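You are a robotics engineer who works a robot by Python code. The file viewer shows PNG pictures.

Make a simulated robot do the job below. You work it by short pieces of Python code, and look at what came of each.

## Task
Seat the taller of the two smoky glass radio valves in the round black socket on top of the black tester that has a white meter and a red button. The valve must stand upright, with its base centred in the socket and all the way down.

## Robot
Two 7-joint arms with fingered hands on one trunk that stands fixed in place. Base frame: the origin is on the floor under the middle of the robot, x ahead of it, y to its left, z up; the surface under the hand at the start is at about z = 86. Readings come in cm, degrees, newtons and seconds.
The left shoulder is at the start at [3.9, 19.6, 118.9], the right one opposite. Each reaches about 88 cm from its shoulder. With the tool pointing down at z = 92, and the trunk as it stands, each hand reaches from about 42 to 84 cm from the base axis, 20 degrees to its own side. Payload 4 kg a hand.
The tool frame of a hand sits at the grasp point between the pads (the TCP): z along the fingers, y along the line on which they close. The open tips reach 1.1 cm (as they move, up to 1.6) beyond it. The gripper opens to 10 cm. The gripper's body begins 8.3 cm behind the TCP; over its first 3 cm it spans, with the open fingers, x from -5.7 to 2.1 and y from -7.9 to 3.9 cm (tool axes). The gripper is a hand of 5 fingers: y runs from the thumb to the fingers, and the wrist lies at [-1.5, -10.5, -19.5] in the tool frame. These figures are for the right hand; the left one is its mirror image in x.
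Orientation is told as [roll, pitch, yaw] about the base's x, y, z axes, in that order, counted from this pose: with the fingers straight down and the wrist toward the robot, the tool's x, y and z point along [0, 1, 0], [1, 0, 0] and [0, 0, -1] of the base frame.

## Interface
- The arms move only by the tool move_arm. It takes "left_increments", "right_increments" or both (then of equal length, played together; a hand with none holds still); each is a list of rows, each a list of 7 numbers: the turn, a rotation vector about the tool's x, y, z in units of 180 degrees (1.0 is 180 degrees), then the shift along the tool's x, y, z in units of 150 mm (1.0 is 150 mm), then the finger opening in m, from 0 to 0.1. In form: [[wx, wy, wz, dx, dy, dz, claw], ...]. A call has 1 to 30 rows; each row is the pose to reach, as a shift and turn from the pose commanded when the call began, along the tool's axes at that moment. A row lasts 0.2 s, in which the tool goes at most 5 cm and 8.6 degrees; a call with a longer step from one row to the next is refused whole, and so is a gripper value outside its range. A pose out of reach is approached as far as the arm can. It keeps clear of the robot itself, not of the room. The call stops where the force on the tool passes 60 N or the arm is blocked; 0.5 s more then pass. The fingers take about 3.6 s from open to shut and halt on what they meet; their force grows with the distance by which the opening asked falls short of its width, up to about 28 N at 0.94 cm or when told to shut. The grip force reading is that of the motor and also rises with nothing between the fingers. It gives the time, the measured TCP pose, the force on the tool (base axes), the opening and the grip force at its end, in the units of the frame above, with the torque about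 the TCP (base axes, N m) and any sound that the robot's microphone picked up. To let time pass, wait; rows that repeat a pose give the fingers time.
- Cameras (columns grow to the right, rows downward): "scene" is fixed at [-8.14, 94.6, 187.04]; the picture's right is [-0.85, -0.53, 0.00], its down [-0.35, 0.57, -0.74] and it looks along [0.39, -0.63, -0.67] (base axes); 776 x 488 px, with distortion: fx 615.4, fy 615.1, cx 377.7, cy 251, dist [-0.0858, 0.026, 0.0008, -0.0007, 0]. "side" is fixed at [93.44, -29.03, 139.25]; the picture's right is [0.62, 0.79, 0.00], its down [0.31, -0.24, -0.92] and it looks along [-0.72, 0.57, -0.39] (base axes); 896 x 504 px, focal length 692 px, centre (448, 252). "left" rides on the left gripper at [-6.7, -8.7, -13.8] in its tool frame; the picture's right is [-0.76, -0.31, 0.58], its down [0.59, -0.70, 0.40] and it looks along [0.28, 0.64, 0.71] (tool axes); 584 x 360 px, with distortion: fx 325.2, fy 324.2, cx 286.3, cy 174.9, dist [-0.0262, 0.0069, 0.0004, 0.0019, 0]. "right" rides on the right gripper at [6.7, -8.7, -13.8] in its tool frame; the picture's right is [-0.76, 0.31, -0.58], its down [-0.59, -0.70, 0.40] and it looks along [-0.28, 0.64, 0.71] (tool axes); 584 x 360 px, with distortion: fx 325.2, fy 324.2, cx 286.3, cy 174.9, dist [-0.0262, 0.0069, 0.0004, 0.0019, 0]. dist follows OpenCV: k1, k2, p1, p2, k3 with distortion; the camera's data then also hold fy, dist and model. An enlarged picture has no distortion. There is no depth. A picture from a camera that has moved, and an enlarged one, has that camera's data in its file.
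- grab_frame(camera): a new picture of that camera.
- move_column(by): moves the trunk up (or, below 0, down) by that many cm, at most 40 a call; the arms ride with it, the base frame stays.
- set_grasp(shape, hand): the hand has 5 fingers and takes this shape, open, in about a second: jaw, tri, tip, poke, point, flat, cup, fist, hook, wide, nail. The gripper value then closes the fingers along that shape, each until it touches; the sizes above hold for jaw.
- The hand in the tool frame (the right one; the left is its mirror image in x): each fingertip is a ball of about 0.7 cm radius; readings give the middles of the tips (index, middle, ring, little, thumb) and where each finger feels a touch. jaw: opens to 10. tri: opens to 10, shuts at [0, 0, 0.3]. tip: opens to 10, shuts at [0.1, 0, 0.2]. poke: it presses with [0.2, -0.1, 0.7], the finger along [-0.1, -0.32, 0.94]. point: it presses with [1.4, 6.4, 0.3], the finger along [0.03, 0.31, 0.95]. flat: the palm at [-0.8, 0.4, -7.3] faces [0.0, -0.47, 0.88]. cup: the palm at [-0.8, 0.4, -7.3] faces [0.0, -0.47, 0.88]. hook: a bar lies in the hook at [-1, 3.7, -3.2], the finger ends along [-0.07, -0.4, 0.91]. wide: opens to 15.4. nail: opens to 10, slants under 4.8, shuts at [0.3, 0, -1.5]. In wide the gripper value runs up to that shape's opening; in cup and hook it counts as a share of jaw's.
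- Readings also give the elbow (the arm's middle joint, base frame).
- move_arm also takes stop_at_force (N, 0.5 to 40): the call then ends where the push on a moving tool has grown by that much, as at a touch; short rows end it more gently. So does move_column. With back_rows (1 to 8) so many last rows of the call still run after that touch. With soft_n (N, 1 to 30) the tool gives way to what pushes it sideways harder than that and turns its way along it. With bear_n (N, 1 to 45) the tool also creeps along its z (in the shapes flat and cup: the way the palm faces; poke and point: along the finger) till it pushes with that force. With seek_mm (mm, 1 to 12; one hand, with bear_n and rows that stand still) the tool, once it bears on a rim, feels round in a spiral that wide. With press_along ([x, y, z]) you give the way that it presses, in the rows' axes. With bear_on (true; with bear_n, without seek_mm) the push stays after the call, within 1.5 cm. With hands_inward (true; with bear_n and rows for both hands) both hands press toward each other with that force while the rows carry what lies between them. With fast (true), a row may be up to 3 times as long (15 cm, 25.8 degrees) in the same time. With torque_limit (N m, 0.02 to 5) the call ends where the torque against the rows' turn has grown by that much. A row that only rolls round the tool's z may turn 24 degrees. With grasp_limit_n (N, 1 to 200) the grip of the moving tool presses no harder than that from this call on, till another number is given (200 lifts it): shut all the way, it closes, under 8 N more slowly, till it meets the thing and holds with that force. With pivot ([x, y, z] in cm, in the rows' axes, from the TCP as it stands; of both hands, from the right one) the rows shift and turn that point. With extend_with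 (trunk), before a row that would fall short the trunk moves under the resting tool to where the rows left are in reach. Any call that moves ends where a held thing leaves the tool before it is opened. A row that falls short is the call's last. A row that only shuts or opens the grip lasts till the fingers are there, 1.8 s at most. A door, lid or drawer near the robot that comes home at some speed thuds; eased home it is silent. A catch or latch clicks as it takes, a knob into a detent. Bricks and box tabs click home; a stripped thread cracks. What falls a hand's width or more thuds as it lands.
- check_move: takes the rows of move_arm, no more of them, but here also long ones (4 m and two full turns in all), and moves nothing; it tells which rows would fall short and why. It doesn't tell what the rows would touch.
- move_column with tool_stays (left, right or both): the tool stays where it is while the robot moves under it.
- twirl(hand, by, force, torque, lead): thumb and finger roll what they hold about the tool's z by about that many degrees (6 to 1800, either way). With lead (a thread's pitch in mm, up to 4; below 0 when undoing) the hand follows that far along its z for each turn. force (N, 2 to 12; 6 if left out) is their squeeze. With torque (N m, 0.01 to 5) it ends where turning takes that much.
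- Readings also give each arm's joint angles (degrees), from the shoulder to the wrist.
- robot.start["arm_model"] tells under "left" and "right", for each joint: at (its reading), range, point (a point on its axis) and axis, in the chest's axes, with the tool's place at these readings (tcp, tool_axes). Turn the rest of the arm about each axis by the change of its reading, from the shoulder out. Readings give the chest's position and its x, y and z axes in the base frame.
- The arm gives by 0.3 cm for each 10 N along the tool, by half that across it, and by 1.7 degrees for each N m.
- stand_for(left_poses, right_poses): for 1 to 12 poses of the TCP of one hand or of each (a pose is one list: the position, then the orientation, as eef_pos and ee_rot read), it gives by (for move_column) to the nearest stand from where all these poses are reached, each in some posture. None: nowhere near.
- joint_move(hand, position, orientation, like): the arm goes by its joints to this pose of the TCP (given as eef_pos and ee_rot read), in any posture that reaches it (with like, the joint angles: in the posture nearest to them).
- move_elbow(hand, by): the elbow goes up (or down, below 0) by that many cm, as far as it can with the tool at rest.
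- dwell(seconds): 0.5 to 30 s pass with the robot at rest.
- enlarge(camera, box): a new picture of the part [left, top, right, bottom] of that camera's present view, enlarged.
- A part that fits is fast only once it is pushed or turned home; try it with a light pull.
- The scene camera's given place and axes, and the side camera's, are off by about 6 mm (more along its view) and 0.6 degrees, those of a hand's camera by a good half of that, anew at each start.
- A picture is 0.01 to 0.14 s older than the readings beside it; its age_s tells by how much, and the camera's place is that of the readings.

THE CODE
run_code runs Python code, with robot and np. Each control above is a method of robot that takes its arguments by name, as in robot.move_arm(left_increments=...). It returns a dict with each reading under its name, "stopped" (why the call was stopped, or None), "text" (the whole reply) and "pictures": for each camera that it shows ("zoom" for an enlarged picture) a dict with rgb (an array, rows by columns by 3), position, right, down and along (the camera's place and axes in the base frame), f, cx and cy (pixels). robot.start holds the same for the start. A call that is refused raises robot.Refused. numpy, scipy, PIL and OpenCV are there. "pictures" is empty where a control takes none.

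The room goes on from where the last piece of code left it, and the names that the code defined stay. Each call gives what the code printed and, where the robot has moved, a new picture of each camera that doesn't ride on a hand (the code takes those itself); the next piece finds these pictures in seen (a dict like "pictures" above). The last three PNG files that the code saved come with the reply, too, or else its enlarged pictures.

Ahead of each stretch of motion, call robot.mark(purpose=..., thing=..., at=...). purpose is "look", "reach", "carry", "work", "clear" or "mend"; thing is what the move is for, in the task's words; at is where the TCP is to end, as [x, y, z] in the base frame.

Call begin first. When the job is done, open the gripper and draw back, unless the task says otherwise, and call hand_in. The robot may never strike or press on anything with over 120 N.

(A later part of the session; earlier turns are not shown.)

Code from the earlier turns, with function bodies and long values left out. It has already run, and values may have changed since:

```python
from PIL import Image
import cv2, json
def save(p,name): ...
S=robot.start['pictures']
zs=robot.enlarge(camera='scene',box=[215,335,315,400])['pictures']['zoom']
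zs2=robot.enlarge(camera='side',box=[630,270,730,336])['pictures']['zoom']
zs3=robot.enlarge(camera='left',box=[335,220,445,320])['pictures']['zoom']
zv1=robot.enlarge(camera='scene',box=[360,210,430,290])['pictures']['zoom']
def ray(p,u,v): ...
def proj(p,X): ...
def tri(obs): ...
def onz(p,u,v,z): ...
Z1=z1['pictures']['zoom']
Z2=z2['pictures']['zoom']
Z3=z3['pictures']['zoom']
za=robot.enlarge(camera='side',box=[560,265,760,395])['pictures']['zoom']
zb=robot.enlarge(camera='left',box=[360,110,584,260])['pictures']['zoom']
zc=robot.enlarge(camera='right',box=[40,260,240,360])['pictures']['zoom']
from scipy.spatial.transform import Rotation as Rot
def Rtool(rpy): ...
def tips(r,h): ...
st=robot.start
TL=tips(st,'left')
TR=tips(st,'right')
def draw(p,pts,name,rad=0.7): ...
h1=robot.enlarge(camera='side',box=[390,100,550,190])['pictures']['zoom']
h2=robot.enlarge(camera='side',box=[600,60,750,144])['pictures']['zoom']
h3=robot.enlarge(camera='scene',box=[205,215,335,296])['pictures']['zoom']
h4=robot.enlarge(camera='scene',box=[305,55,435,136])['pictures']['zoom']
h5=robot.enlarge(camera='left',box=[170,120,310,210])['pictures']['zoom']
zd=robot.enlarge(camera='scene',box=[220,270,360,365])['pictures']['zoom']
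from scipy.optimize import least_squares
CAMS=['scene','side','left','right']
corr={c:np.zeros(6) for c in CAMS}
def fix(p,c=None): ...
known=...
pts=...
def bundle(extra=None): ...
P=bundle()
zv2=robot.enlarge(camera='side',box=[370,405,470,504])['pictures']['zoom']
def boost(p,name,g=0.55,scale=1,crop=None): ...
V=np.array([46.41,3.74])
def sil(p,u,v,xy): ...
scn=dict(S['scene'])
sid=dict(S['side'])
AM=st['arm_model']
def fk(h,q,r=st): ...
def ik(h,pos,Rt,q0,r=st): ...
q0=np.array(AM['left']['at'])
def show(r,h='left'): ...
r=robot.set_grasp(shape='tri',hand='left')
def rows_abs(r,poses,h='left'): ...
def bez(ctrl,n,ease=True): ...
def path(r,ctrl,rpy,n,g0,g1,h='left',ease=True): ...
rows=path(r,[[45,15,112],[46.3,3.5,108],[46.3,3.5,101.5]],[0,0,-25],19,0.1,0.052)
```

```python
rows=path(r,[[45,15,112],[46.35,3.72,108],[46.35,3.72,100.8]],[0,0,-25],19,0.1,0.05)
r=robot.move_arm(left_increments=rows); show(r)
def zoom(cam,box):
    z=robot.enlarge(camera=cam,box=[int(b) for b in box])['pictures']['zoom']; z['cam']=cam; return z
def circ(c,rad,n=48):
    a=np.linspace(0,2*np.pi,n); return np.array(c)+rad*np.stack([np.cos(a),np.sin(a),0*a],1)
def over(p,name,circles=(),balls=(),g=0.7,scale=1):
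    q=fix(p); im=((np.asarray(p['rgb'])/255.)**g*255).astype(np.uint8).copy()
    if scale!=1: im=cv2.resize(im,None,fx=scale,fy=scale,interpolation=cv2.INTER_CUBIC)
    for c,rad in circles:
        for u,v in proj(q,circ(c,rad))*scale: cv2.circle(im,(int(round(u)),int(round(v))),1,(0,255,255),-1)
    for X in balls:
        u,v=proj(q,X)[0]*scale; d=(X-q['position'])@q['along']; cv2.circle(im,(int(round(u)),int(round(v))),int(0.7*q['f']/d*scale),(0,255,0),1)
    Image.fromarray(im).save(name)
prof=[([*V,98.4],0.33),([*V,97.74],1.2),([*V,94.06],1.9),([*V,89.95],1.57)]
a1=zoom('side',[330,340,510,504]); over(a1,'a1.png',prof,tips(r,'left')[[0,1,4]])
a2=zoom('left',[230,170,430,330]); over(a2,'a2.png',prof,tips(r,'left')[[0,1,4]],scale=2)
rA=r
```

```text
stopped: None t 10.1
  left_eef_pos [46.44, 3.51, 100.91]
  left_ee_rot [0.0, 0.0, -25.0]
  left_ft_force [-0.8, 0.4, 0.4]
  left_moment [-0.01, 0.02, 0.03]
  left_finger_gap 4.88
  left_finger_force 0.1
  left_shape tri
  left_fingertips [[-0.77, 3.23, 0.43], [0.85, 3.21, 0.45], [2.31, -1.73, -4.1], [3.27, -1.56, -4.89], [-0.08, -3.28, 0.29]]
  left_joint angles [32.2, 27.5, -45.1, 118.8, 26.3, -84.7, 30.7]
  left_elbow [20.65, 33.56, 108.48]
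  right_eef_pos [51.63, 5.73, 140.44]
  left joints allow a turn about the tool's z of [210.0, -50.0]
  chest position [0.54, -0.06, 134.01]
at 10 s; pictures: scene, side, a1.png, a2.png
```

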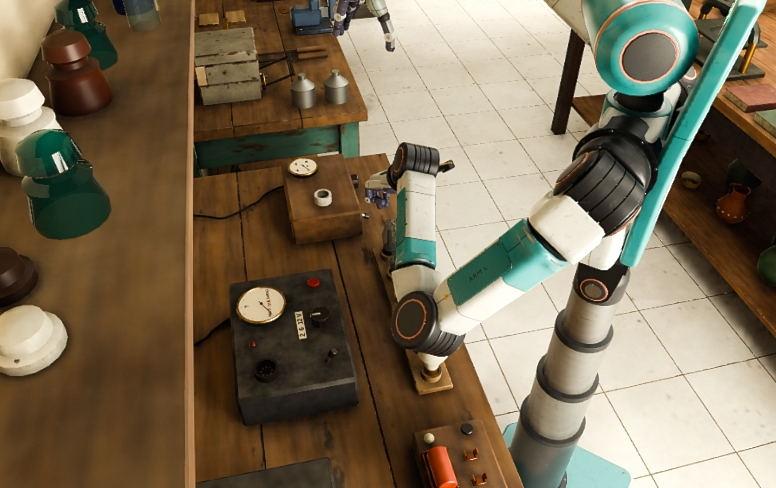

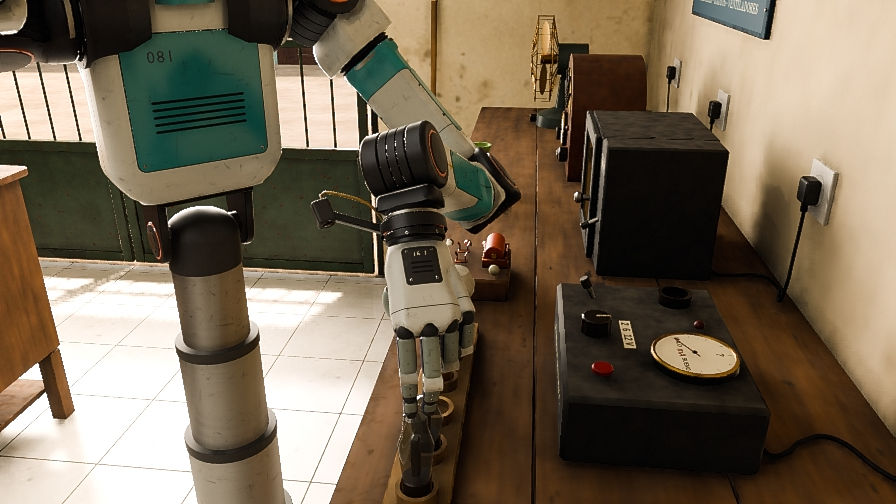

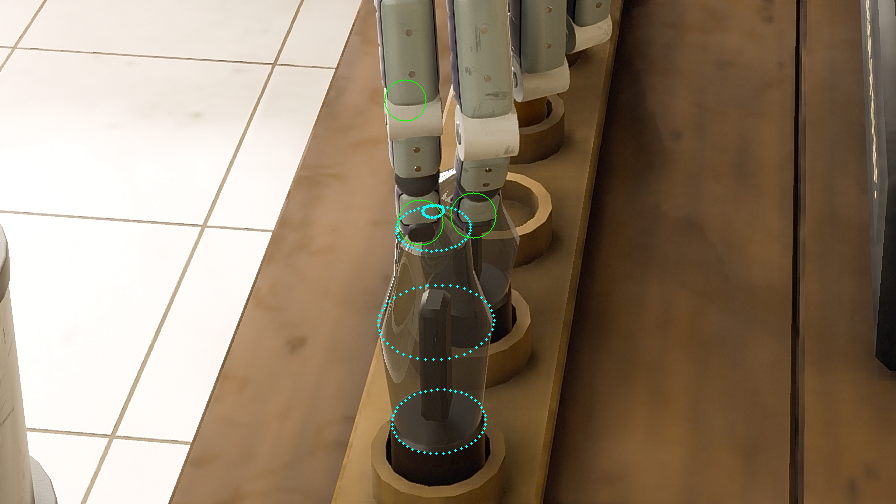

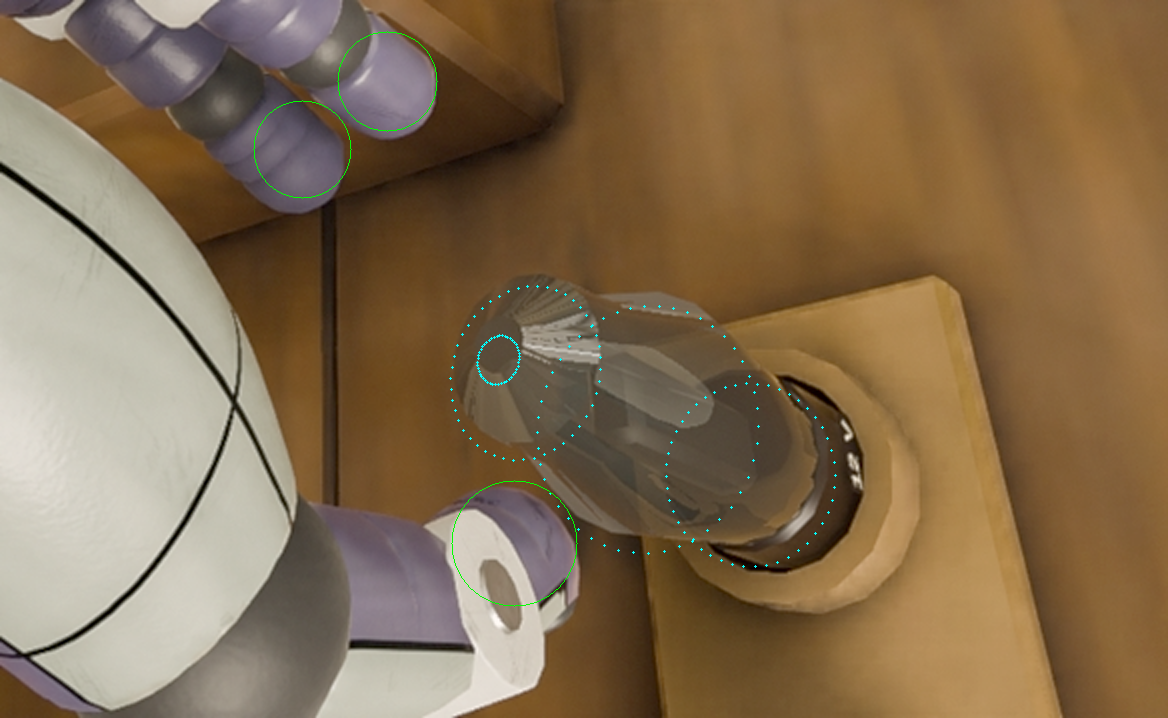

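```python
print('cam in tool',Rtool(rA['left_ee_rot']).T@(a2['position']-rA['left_eef_pos']),Rtool(st['left_ee_rot']).T@(zb['position']-st['left_eef_pos']))
TA=tips(rA,'left')
known+=[(a2,TA[0],383/2,87/2),(a2,TA[1],297/2,159/2),(a2,TA[4],513/2,548/2),(a1,TA[0],421,222),(a1,TA[1],478,215)]
pts['ttop'].append((a2,503/2,337/2))
pts['tring'].append((a2,794/2,480/2))
pts['rc2']=[(a2,934/2,283/2),(zv1,416,212)]
P=bundle()
print('top',onz(fix(a2),503/2,337/2,P['ttop'][2]),'ring',onz(fix(a2),794/2,480/2,P['tring'][2]))
print(fk('left',rA['left_joint angles'],rA)[0][-1])
```

```text
cam in tool [ -6.65  -8.72 -13.77] [ -6.75  -8.52 -13.73]
scene [-0.13  0.27 -0.08 -0.6  -0.44 -0.51]
side [ 0.21  0.11  0.22  0.14 -0.3   0.27]
left [ 0.08 -0.01 -0.59  0.32  0.1  -0.01]
right [ 0.24 -0.08  0.18  0.25  0.13 -0.03]
l1 [49.45 34.77 95.12] [0.08 0.08 0.07] [0.01, 0.01, 0.01]
l2 [48.44 33.8  95.12] [0.08 0.08 0.07] [0.03, 0.01, 0.02]
l3 [43.52 38.74 95.12] [0.08 0.08 0.07] [0.02, 0.0, 0.01]
l4 [44.49 39.75 95.12] [0.09 0.08 0.07] [0.04, 0.04, 0.03]
hub [55.67 37.48 96.52] [0.08 0.08 0.08] [0.02, 0.01, 0.01]
btn [50.72 26.88 96.18] [0.08 0.08 0.08] [0.03, 0.02, 0.01]
k1 [43.67 33.96 97.55] [0.08 0.07 0.08] [0.02, 0.01, 0.02]
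k2 [44.81 35.07 97.6 ] [0.08 0.07 0.08] [0.04, 0.03, 0.04]
tog [35.84 40.31 98.06] [0.09 0.08 0.08] [0.04, 0.04]
sock [44.69 49.13 96.5 ] [0.09 0.08 0.08] [0.02, 0.05, 0.03]
lamp [51.06 45.59 95.25] [0.08 0.09 0.08] [0.01, 0.01, 0.01]
floor [44.69 49.13 95.53] [0.09 0.08 0.11] [0.0, 0.0]
ttop [46.51  3.58 98.43] [0.11 0.1  0.13] [0.02, 0.07, 0.11, 0.15]
tring [46.41  3.57 88.63] [0.11 0.1  0.15] [0.14, 0.09, 0.2]
stop [41.57  8.43 95.34] [0.13 0.13 0.13] [0.0, 0.0]
rc [51.3   3.4  87.11] [0.19 0.24 0.34] [0.07, 0.07]
wk [58.58 -5.01 88.32] [0.27 0.35 0.45] [0.05, 0.05]
rc2 [46.52 -1.13 87.29] [0.11 0.08 0.18] [0.04, 0.04]
rms 0.5047437966201072
top [46.52  3.41 98.43] ring [46.17  3.4  88.63]
[ 46.38   3.45 100.97]
at 10 s; pictures: none, as the robot has not moved
```

```python
rows=[[0,0,0,0,0,d/15,g] for d,g in [(0.8,0.049),(2.2,0.046),(3.4,0.043),(3.9,0.04)]]+[[0,0,0,0,0,3.9/15,0.0]]*2
r=robot.move_arm(left_increments=rows,grasp_limit_n=9); show(r)
V=np.array([46.45,3.55])
prof=[([*V,98.4],0.33),([*V,97.74],1.2),([*V,94.06],1.9),([*V,89.95],1.57)]
b1=zoom('side',[360,390,480,504]); over(b1,'b1.png',prof,tips(r,'left')[[0,1,4]])
b2=zoom('left',[230,170,430,330]); over(b2,'b2.png',prof,tips(r,'left')[[0,1,4]],scale=2)
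rB=r
```

```text
stopped: None t 13.7
  left_eef_pos [46.29, 3.63, 97.1]
  left_ee_rot [-0.1, -0.1, -25.0]
  left_ft_force [-0.1, -0.2, 0.3]
  left_mean force [0.35, -0.54, 0.84]
  left_moment [-0.03, 0.03, 0.01]
  left_finger_gap 1.94
  left_finger_force 8.3
  left_shape tri
  left_fingertips [[-0.77, 1.45, 0.37], [0.9, 1.51, 0.24], [2.29, -1.96, -5.42], [3.17, -1.68, -6.28], [-0.03, -1.97, 0.25]]
  left_touch [[-0.66, 0.94, 0.56], [0.83, 1.21, 0.48], None, None, [0.13, -1.37, 0.31]]
  left_joint angles [28.9, 27.8, -46.4, 115.6, 23.3, -79.0, 29.9]
  left_elbow [19.11, 33.67, 107.2]
  right_eef_pos [51.6, 5.77, 140.39]
  right_mean force [-0.15, 0.02, -0.08]
  left joints allow a turn about the tool's z of [210.0, -80.0]
  chest position [0.52, -0.07, 134.01]
at 14 s; pictures: scene, side, b1.png, b2.png
```

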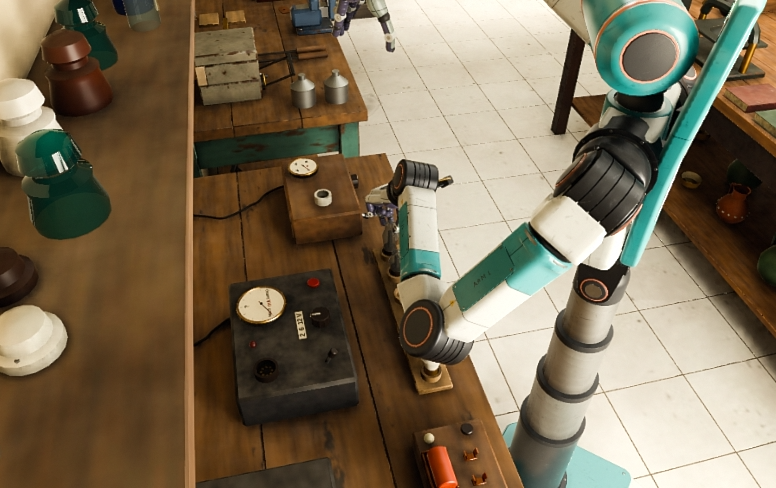

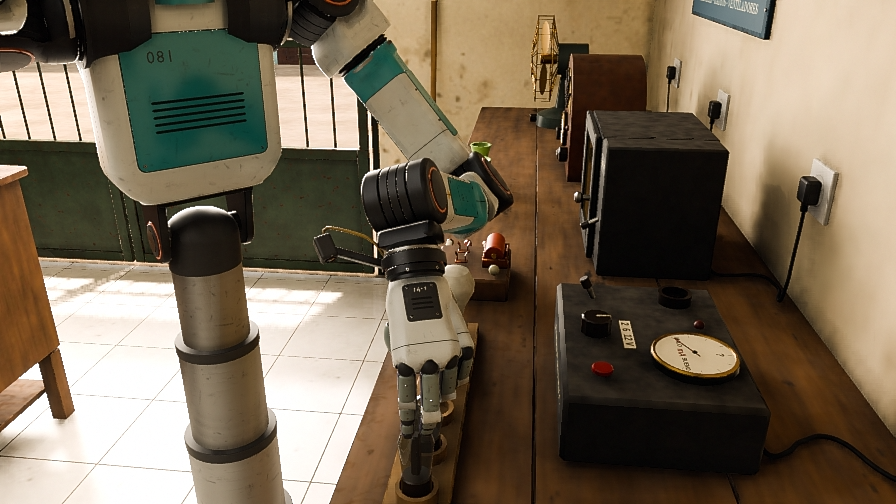

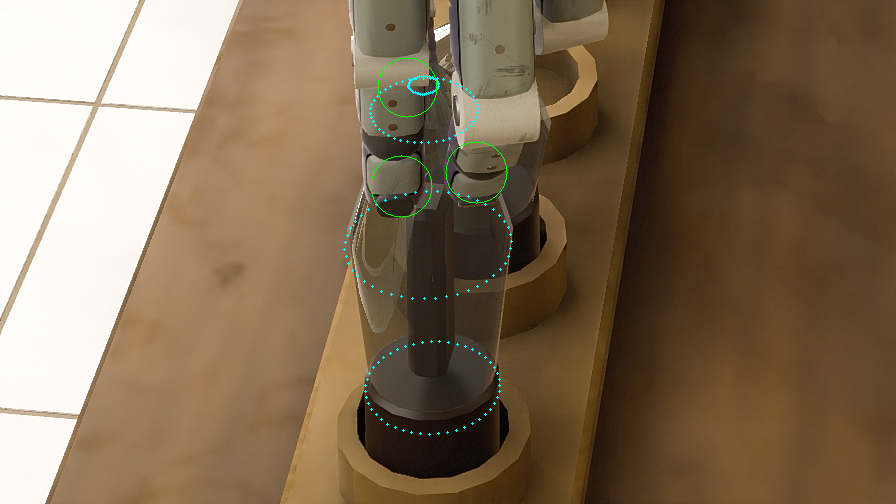

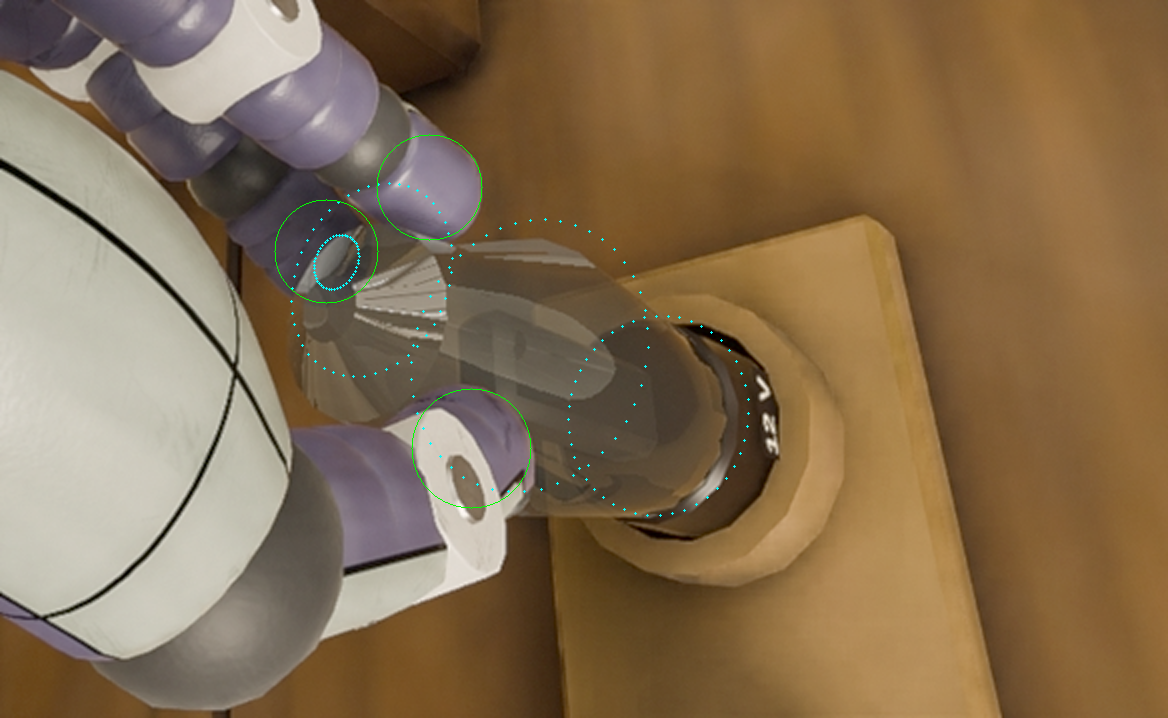

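```python
robot.mark(purpose='carry',thing='the taller smoky glass radio valve',at=[44.7,49.15,105.5])
p0=np.array(r['left_eef_pos'])
goal=np.array([44.85,49.1,108.3])
seg1=np.linspace(p0,p0+[0,0,7],30)
seg2,_=bez([p0+[0,0,7],p0+[0,0,12.5],p0+[0,4,14.5],p0+[0,12,14.5]],60,False)
seg3,_=bez([p0+[0,12,14.5],[46.3,36,111.6],goal+[0,0,4.0],goal],100,False)
c=np.vstack([seg1,seg2,seg3]); L=np.r_[0,np.cumsum(np.linalg.norm(np.diff(c,axis=0),axis=1))]
stp=np.array([.4,.7,.9,1.2,1.6,2,2.3,2.5,2.7,3,3.3,3.6,3.8,3.8,3.8,3.8,3.6,3.3,2.9,2.5,2,1.6,1.2,.8,.4]); s=np.cumsum(stp)/stp.sum(); print(L[-1],stp.sum())
pp=np.stack([np.interp(s*L[-1],L,c[:,i]) for i in range(3)],1)
rc_=dict(r); rc_['left_ee_rot']=[0,0,-25]
rows=rows_abs(rc_,[(p,Rtool([0,0,-25+7*np.clip((k-0.2)/0.8,0,1)]),0.0) for p,k in zip(pp,s)])
ck=robot.check_move(left_increments=rows)['text']; print(ck)
if 'every row is in reach' in ck:
    r=robot.move_arm(left_increments=rows); show(r); rC=r
    c1=zoom('side',[610,180,750,320]); over(c1,'c1.png',[(P['sock'],1.8)],tips(r,'left')[[0,1,4]],g=0.55,scale=2)
    c2=zoom('left',[230,170,430,330]); over(c2,'c2.png',[(P['sock'],1.8)],tips(r,'left')[[0,1,4]],g=0.55,scale=2)
    c3=zoom('scene',[205,300,325,395]); over(c3,'c3.png',[(P['sock'],1.8)],g=0.55,scale=2)
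```

```text
57.83627220922787 57.699999999999996
every row is in reach
left fingertips at the last pose, as now bent (base frame): [[46.0, 47.9, 107.8], [46.6, 49.5, 107.9], [43.7, 51.9, 113.6], [44.3, 52.7, 114.5], [43.0, 49.7, 107.9]]
stopped: None t 19.8
  left_eef_pos [45.05, 48.98, 108.28]
  left_ee_rot [0.2, 0.1, -18.3]
  left_ft_force [1.0, -1.1, -0.4]
  left_moment [0.02, 0.04, 0.0]
  left_finger_gap 2.12
  left_finger_force 9.3
  left_shape tri
  left_fingertips [[-0.79, 1.27, 0.35], [0.9, 1.51, 0.24], [2.29, -1.93, -5.57], [3.17, -1.68, -6.28], [-0.04, -1.85, 0.17]]
  left_touch [[-0.54, 0.87, 0.43], [0.7, 1.08, 0.4], None, None, [0.06, -1.31, 0.28]]
  left_joint angles [-1.3, 63.8, 17.8, 98.3, 76.5, -72.3, -18.6]
  left_elbow [5.05, 50.86, 119.45]
  right_eef_pos [51.62, 5.77, 140.39]
  left joints allow a turn about the tool's z of [150.0, -180.0]
  chest position [0.44, 0.08, 133.93]
at 20 s; pictures: scene, side, c1.png, c2.png, c3.png
```

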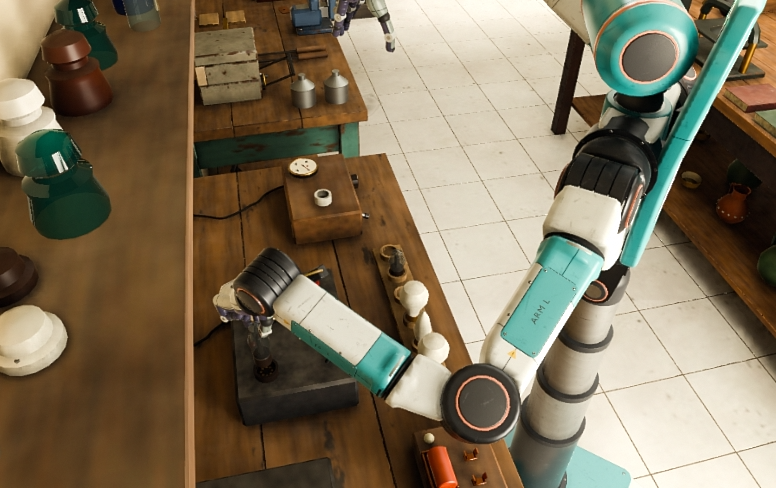

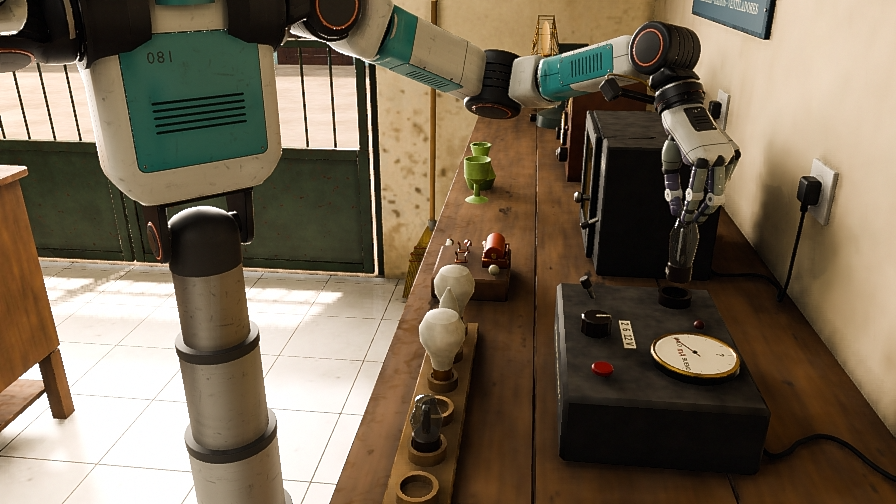

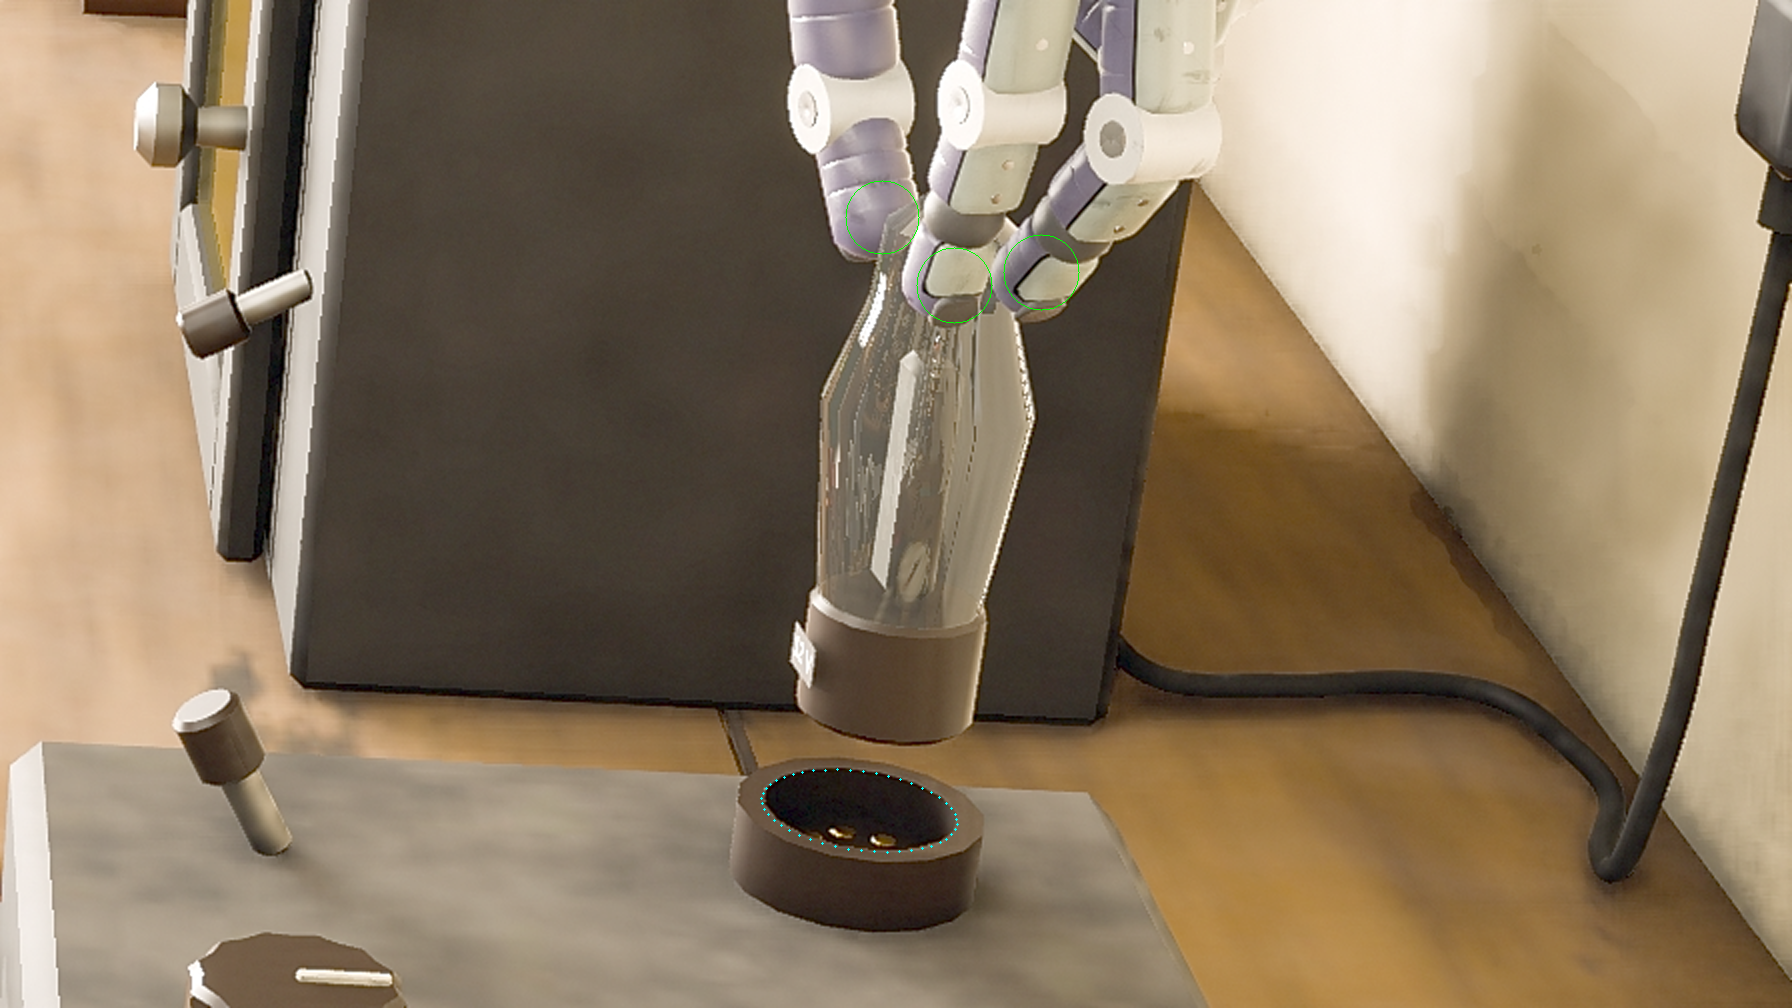

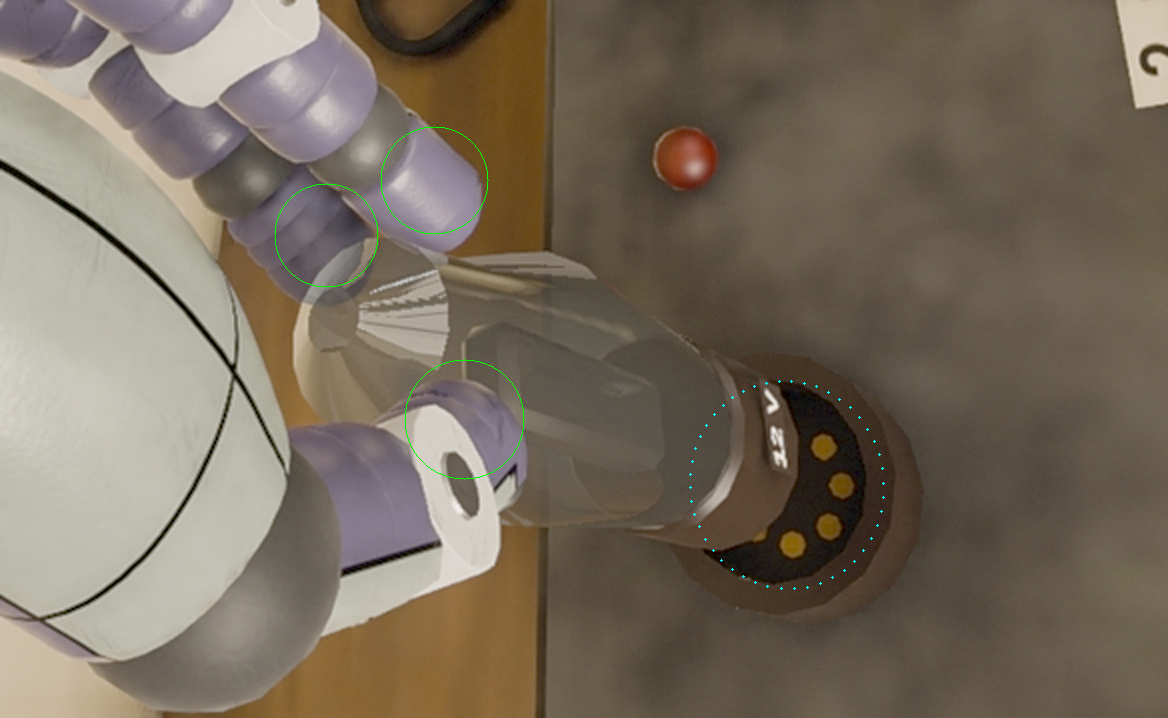

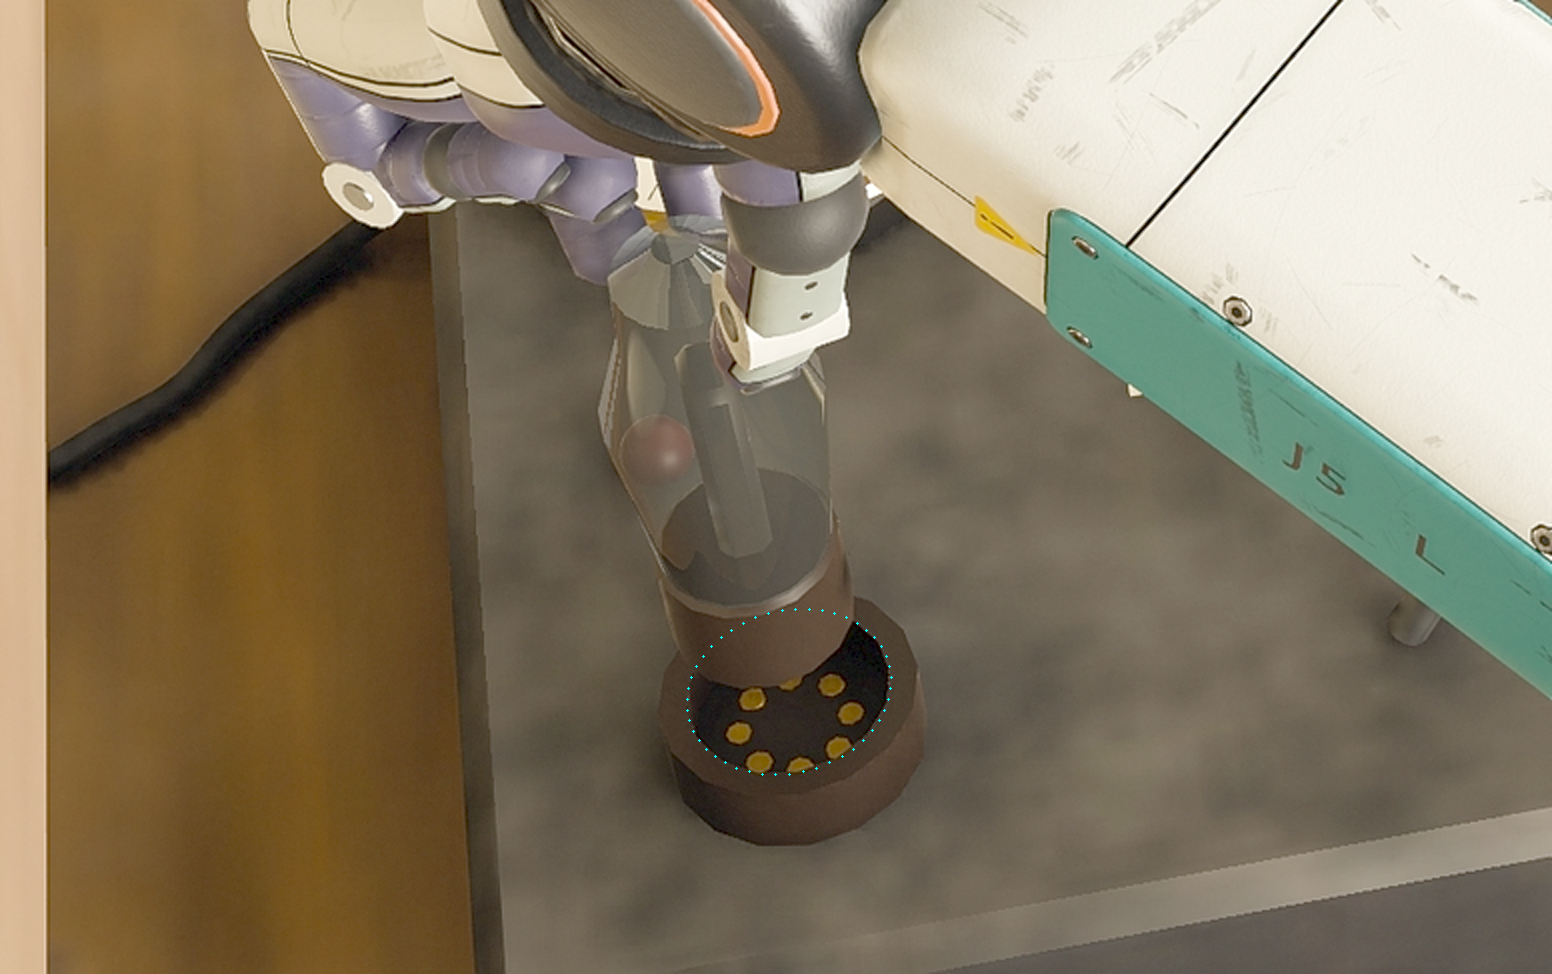

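```python
def circ3(c,ax,rad,n=720):
    e1=np.cross(ax,[0,1,0]);e1/=np.linalg.norm(e1);e2=np.cross(ax,e1);a=np.linspace(0,2*np.pi,n)[:,None]
    return c+rad*(np.cos(a)*e1+np.sin(a)*e2)
def cres(q,c,ax,rad,uv):
    o,d=ray(q,*uv); t=((c-o)@ax)/(d@ax); X=o+t*d; e=(X-c)/np.linalg.norm(X-c)
    tan=np.cross(ax,e); n=np.cross(d,tan); n/=np.linalg.norm(n)
    return (np.linalg.norm(X-c)-rad)*abs(e@n)
# hand camera: shift so that the socket and lamp match
def handfix(p,obs,rim):
    q0=fix(p)
    def f(t):
        q=dict(q0);q['position']=q0['position']+t
        return np.concatenate([(proj(q,X)[0]-uv)*((X-q['position'])@q['along'])/q['f'] for X,uv in obs]+[[cres(q,P['sock'],np.array([0,0,1.]),1.79,uv) for uv in rim],t*0.1])
    s=least_squares(f,np.zeros(3)); q=dict(q0);q['position']=q0['position']+s.x; print('hand shift',s.x,s.fun); return q
q2=handfix(c2,[(P['lamp'],np.array([685,158])/2),(P['floor'],np.array([788,490])/2)],np.array([(866,480),(850,535),(815,572),(770,584),(720,563),(850,425),(815,391)])/2)
q1,q3=fix(c1),fix(c3)
E=[(q1,0,[(797,707),(820,726),(860,740),(905,745),(945,740),(972,724)]),(q1,1,[(810,599),(840,622),(880,634),(920,639),(960,635),(986,614)]),(q1,2,[(822,398),(1035,415)]),
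(q3,0,[(682,655),(715,679),(755,687),(800,677),(830,657),(853,622)]),(q3,1,[(659,570),(690,607),(735,616),(780,606),(815,582),(838,540)]),(q3,2,[(599,415),(826,385)]),
(q2,0,[(798,465),(785,505),(755,535),(715,548)]),(q2,2,[(548,251),(535,528)])]
TP=[(q3,(675,248)),(q2,(334,320))]
def fitvalve(E,TP,x0):
    def f(x):
        ax=np.array([x[3],x[4],1]);ax/=np.linalg.norm(ax);b=x[:3]
        H=[0,x[5],x[6]-4.36];Rr=[x[7],x[7],1.9]
        out=[cres(q,b+ax*H[k],ax,Rr[k],np.array(uv)/2) for q,k,l in E for uv in l]
        for q,uv in TP:
            X=b+ax*x[6]; out+=list(2*(proj(q,X)[0]-np.array(uv)/2)*((X-q['position'])@q['along'])/q['f'])
        return np.array(out+[0.3*(x[6]-x[5]-8.47)])
    s=least_squares(f,x0); print('bottom',s.x[:3],'lean deg',np.degrees(s.x[3:5]),'dims',s.x[5:],'rms',np.sqrt(np.mean(s.fun**2)).round(3)); print(s.fun); return s.x
x=fitvalve(E,TP,[45,49.2,98.5,0,0,2.4,11,1.57])
x2=fitvalve(E[:6],TP[:1],x)
print(P['sock'],fk('left',r['left_joint angles'],r)[0][-1])
```

```text
hand shift [-0.29 -0.16  0.1 ] [-0.    0.01  0.   -0.05 -0.   -0.03 -0.01  0.01 -0.04  0.    0.   -0.03
 -0.02  0.01]
bottom [44.91 49.13 98.67] lean deg [-0.94  2.56] dims [ 2.15 10.36  1.6 ] rms 0.033
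[-0.01  0.    0.02  0.01 -0.03  0.03 -0.   -0.01  0.01  0.01 -0.01  0.01
 -0.01  0.11 -0.   -0.03 -0.01  0.    0.01  0.01 -0.04  0.   -0.01 -0.01
 -0.02 -0.01  0.02 -0.01  0.    0.02  0.02  0.04  0.05  0.02 -0.02 -0.09
 -0.01  0.06 -0.08]
bottom [44.96 49.09 98.65] lean deg [-2.02  3.48] dims [ 2.16 10.56  1.59] rms 0.021
[-0.01 -0.01  0.01  0.   -0.04  0.02  0.   -0.    0.02  0.03  0.    0.02
 -0.02  0.03  0.02 -0.01  0.01  0.02  0.03  0.03 -0.04 -0.   -0.03 -0.03
 -0.03 -0.01 -0.   -0.   -0.01 -0.02 -0.02]
[44.69 49.13 96.5 ] [ 44.9   49.1  108.34]
at 20 s; pictures: none, as the robot has not moved
```

```python
xm=(x+x2)/2; ax=np.array([xm[3],xm[4],1]);ax/=np.linalg.norm(ax); b=xm[:3]
w=np.cross(ax,[0,0,1.]); tcp=np.array([44.9,49.07,108.3]); Ra=Rtool([0,0,-18.1])
tgt=np.array([*P['sock'][:2],96.9])
rc_={'left_eef_pos':tcp,'left_ee_rot':[0,0,-18.1]}
poses=[]
for k in (0.2,0.55,0.85,1):
    Rk=Rot.from_rotvec(w*k).as_matrix(); poses.append((b+(tgt-b)*k+Rk@(tcp-b),Rk@Ra,0.0))
print(poses[-1][0]); Rcmd=poses[-1][1]
r=robot.move_arm(left_increments=rows_abs(rc_,poses)); show(r)
def vprof(b,H=10.5): return [(P['sock'],1.8),(b,1.6),(b+[0,0,2.15],1.6),(b+[0,0,H-4.36],1.9),(b+[0,0,H],0.33)]
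d1=zoom('side',[620,195,740,320]); over(d1,'d1.png',vprof(tgt),g=0.55,scale=2)
d2=zoom('left',[230,170,430,330]); over(d2,'d2.png',g=0.55,scale=2)
d3=zoom('scene',[205,310,325,392]); over(d3,'d3.png',vprof(tgt),g=0.55,scale=2)
```

```text
[ 44.9   48.58 106.52]
stopped: None t 21.2
  left_eef_pos [44.9, 48.62, 106.43]
  left_ee_rot [2.5, 2.2, -18.1]
  left_ft_force [-0.5, 0.2, 0.3]
  left_moment [-0.03, 0.02, 0.05]
  left_finger_gap 2.12
  left_finger_force 8.9
  left_shape tri
  left_fingertips [[-0.79, 1.27, 0.35], [0.9, 1.51, 0.24], [2.29, -1.93, -5.57], [3.17, -1.68, -6.28], [-0.04, -1.85, 0.17]]
  left_touch [[-0.5, 0.78, 0.38], [0.71, 1.1, 0.37], None, None, [0.09, -1.38, 0.3]]
  left_joint angles [-1.1, 63.8, 14.4, 99.5, 72.7, -71.1, -16.9]
  left_elbow [5.23, 50.8, 119.36]
  right_eef_pos [51.66, 5.74, 140.42]
  left joints allow a turn about the tool's z of [160.0, -100.0]
  chest position [0.41, 0.08, 133.93]
at 21 s; pictures: scene, side, d1.png, d2.png, d3.png
```

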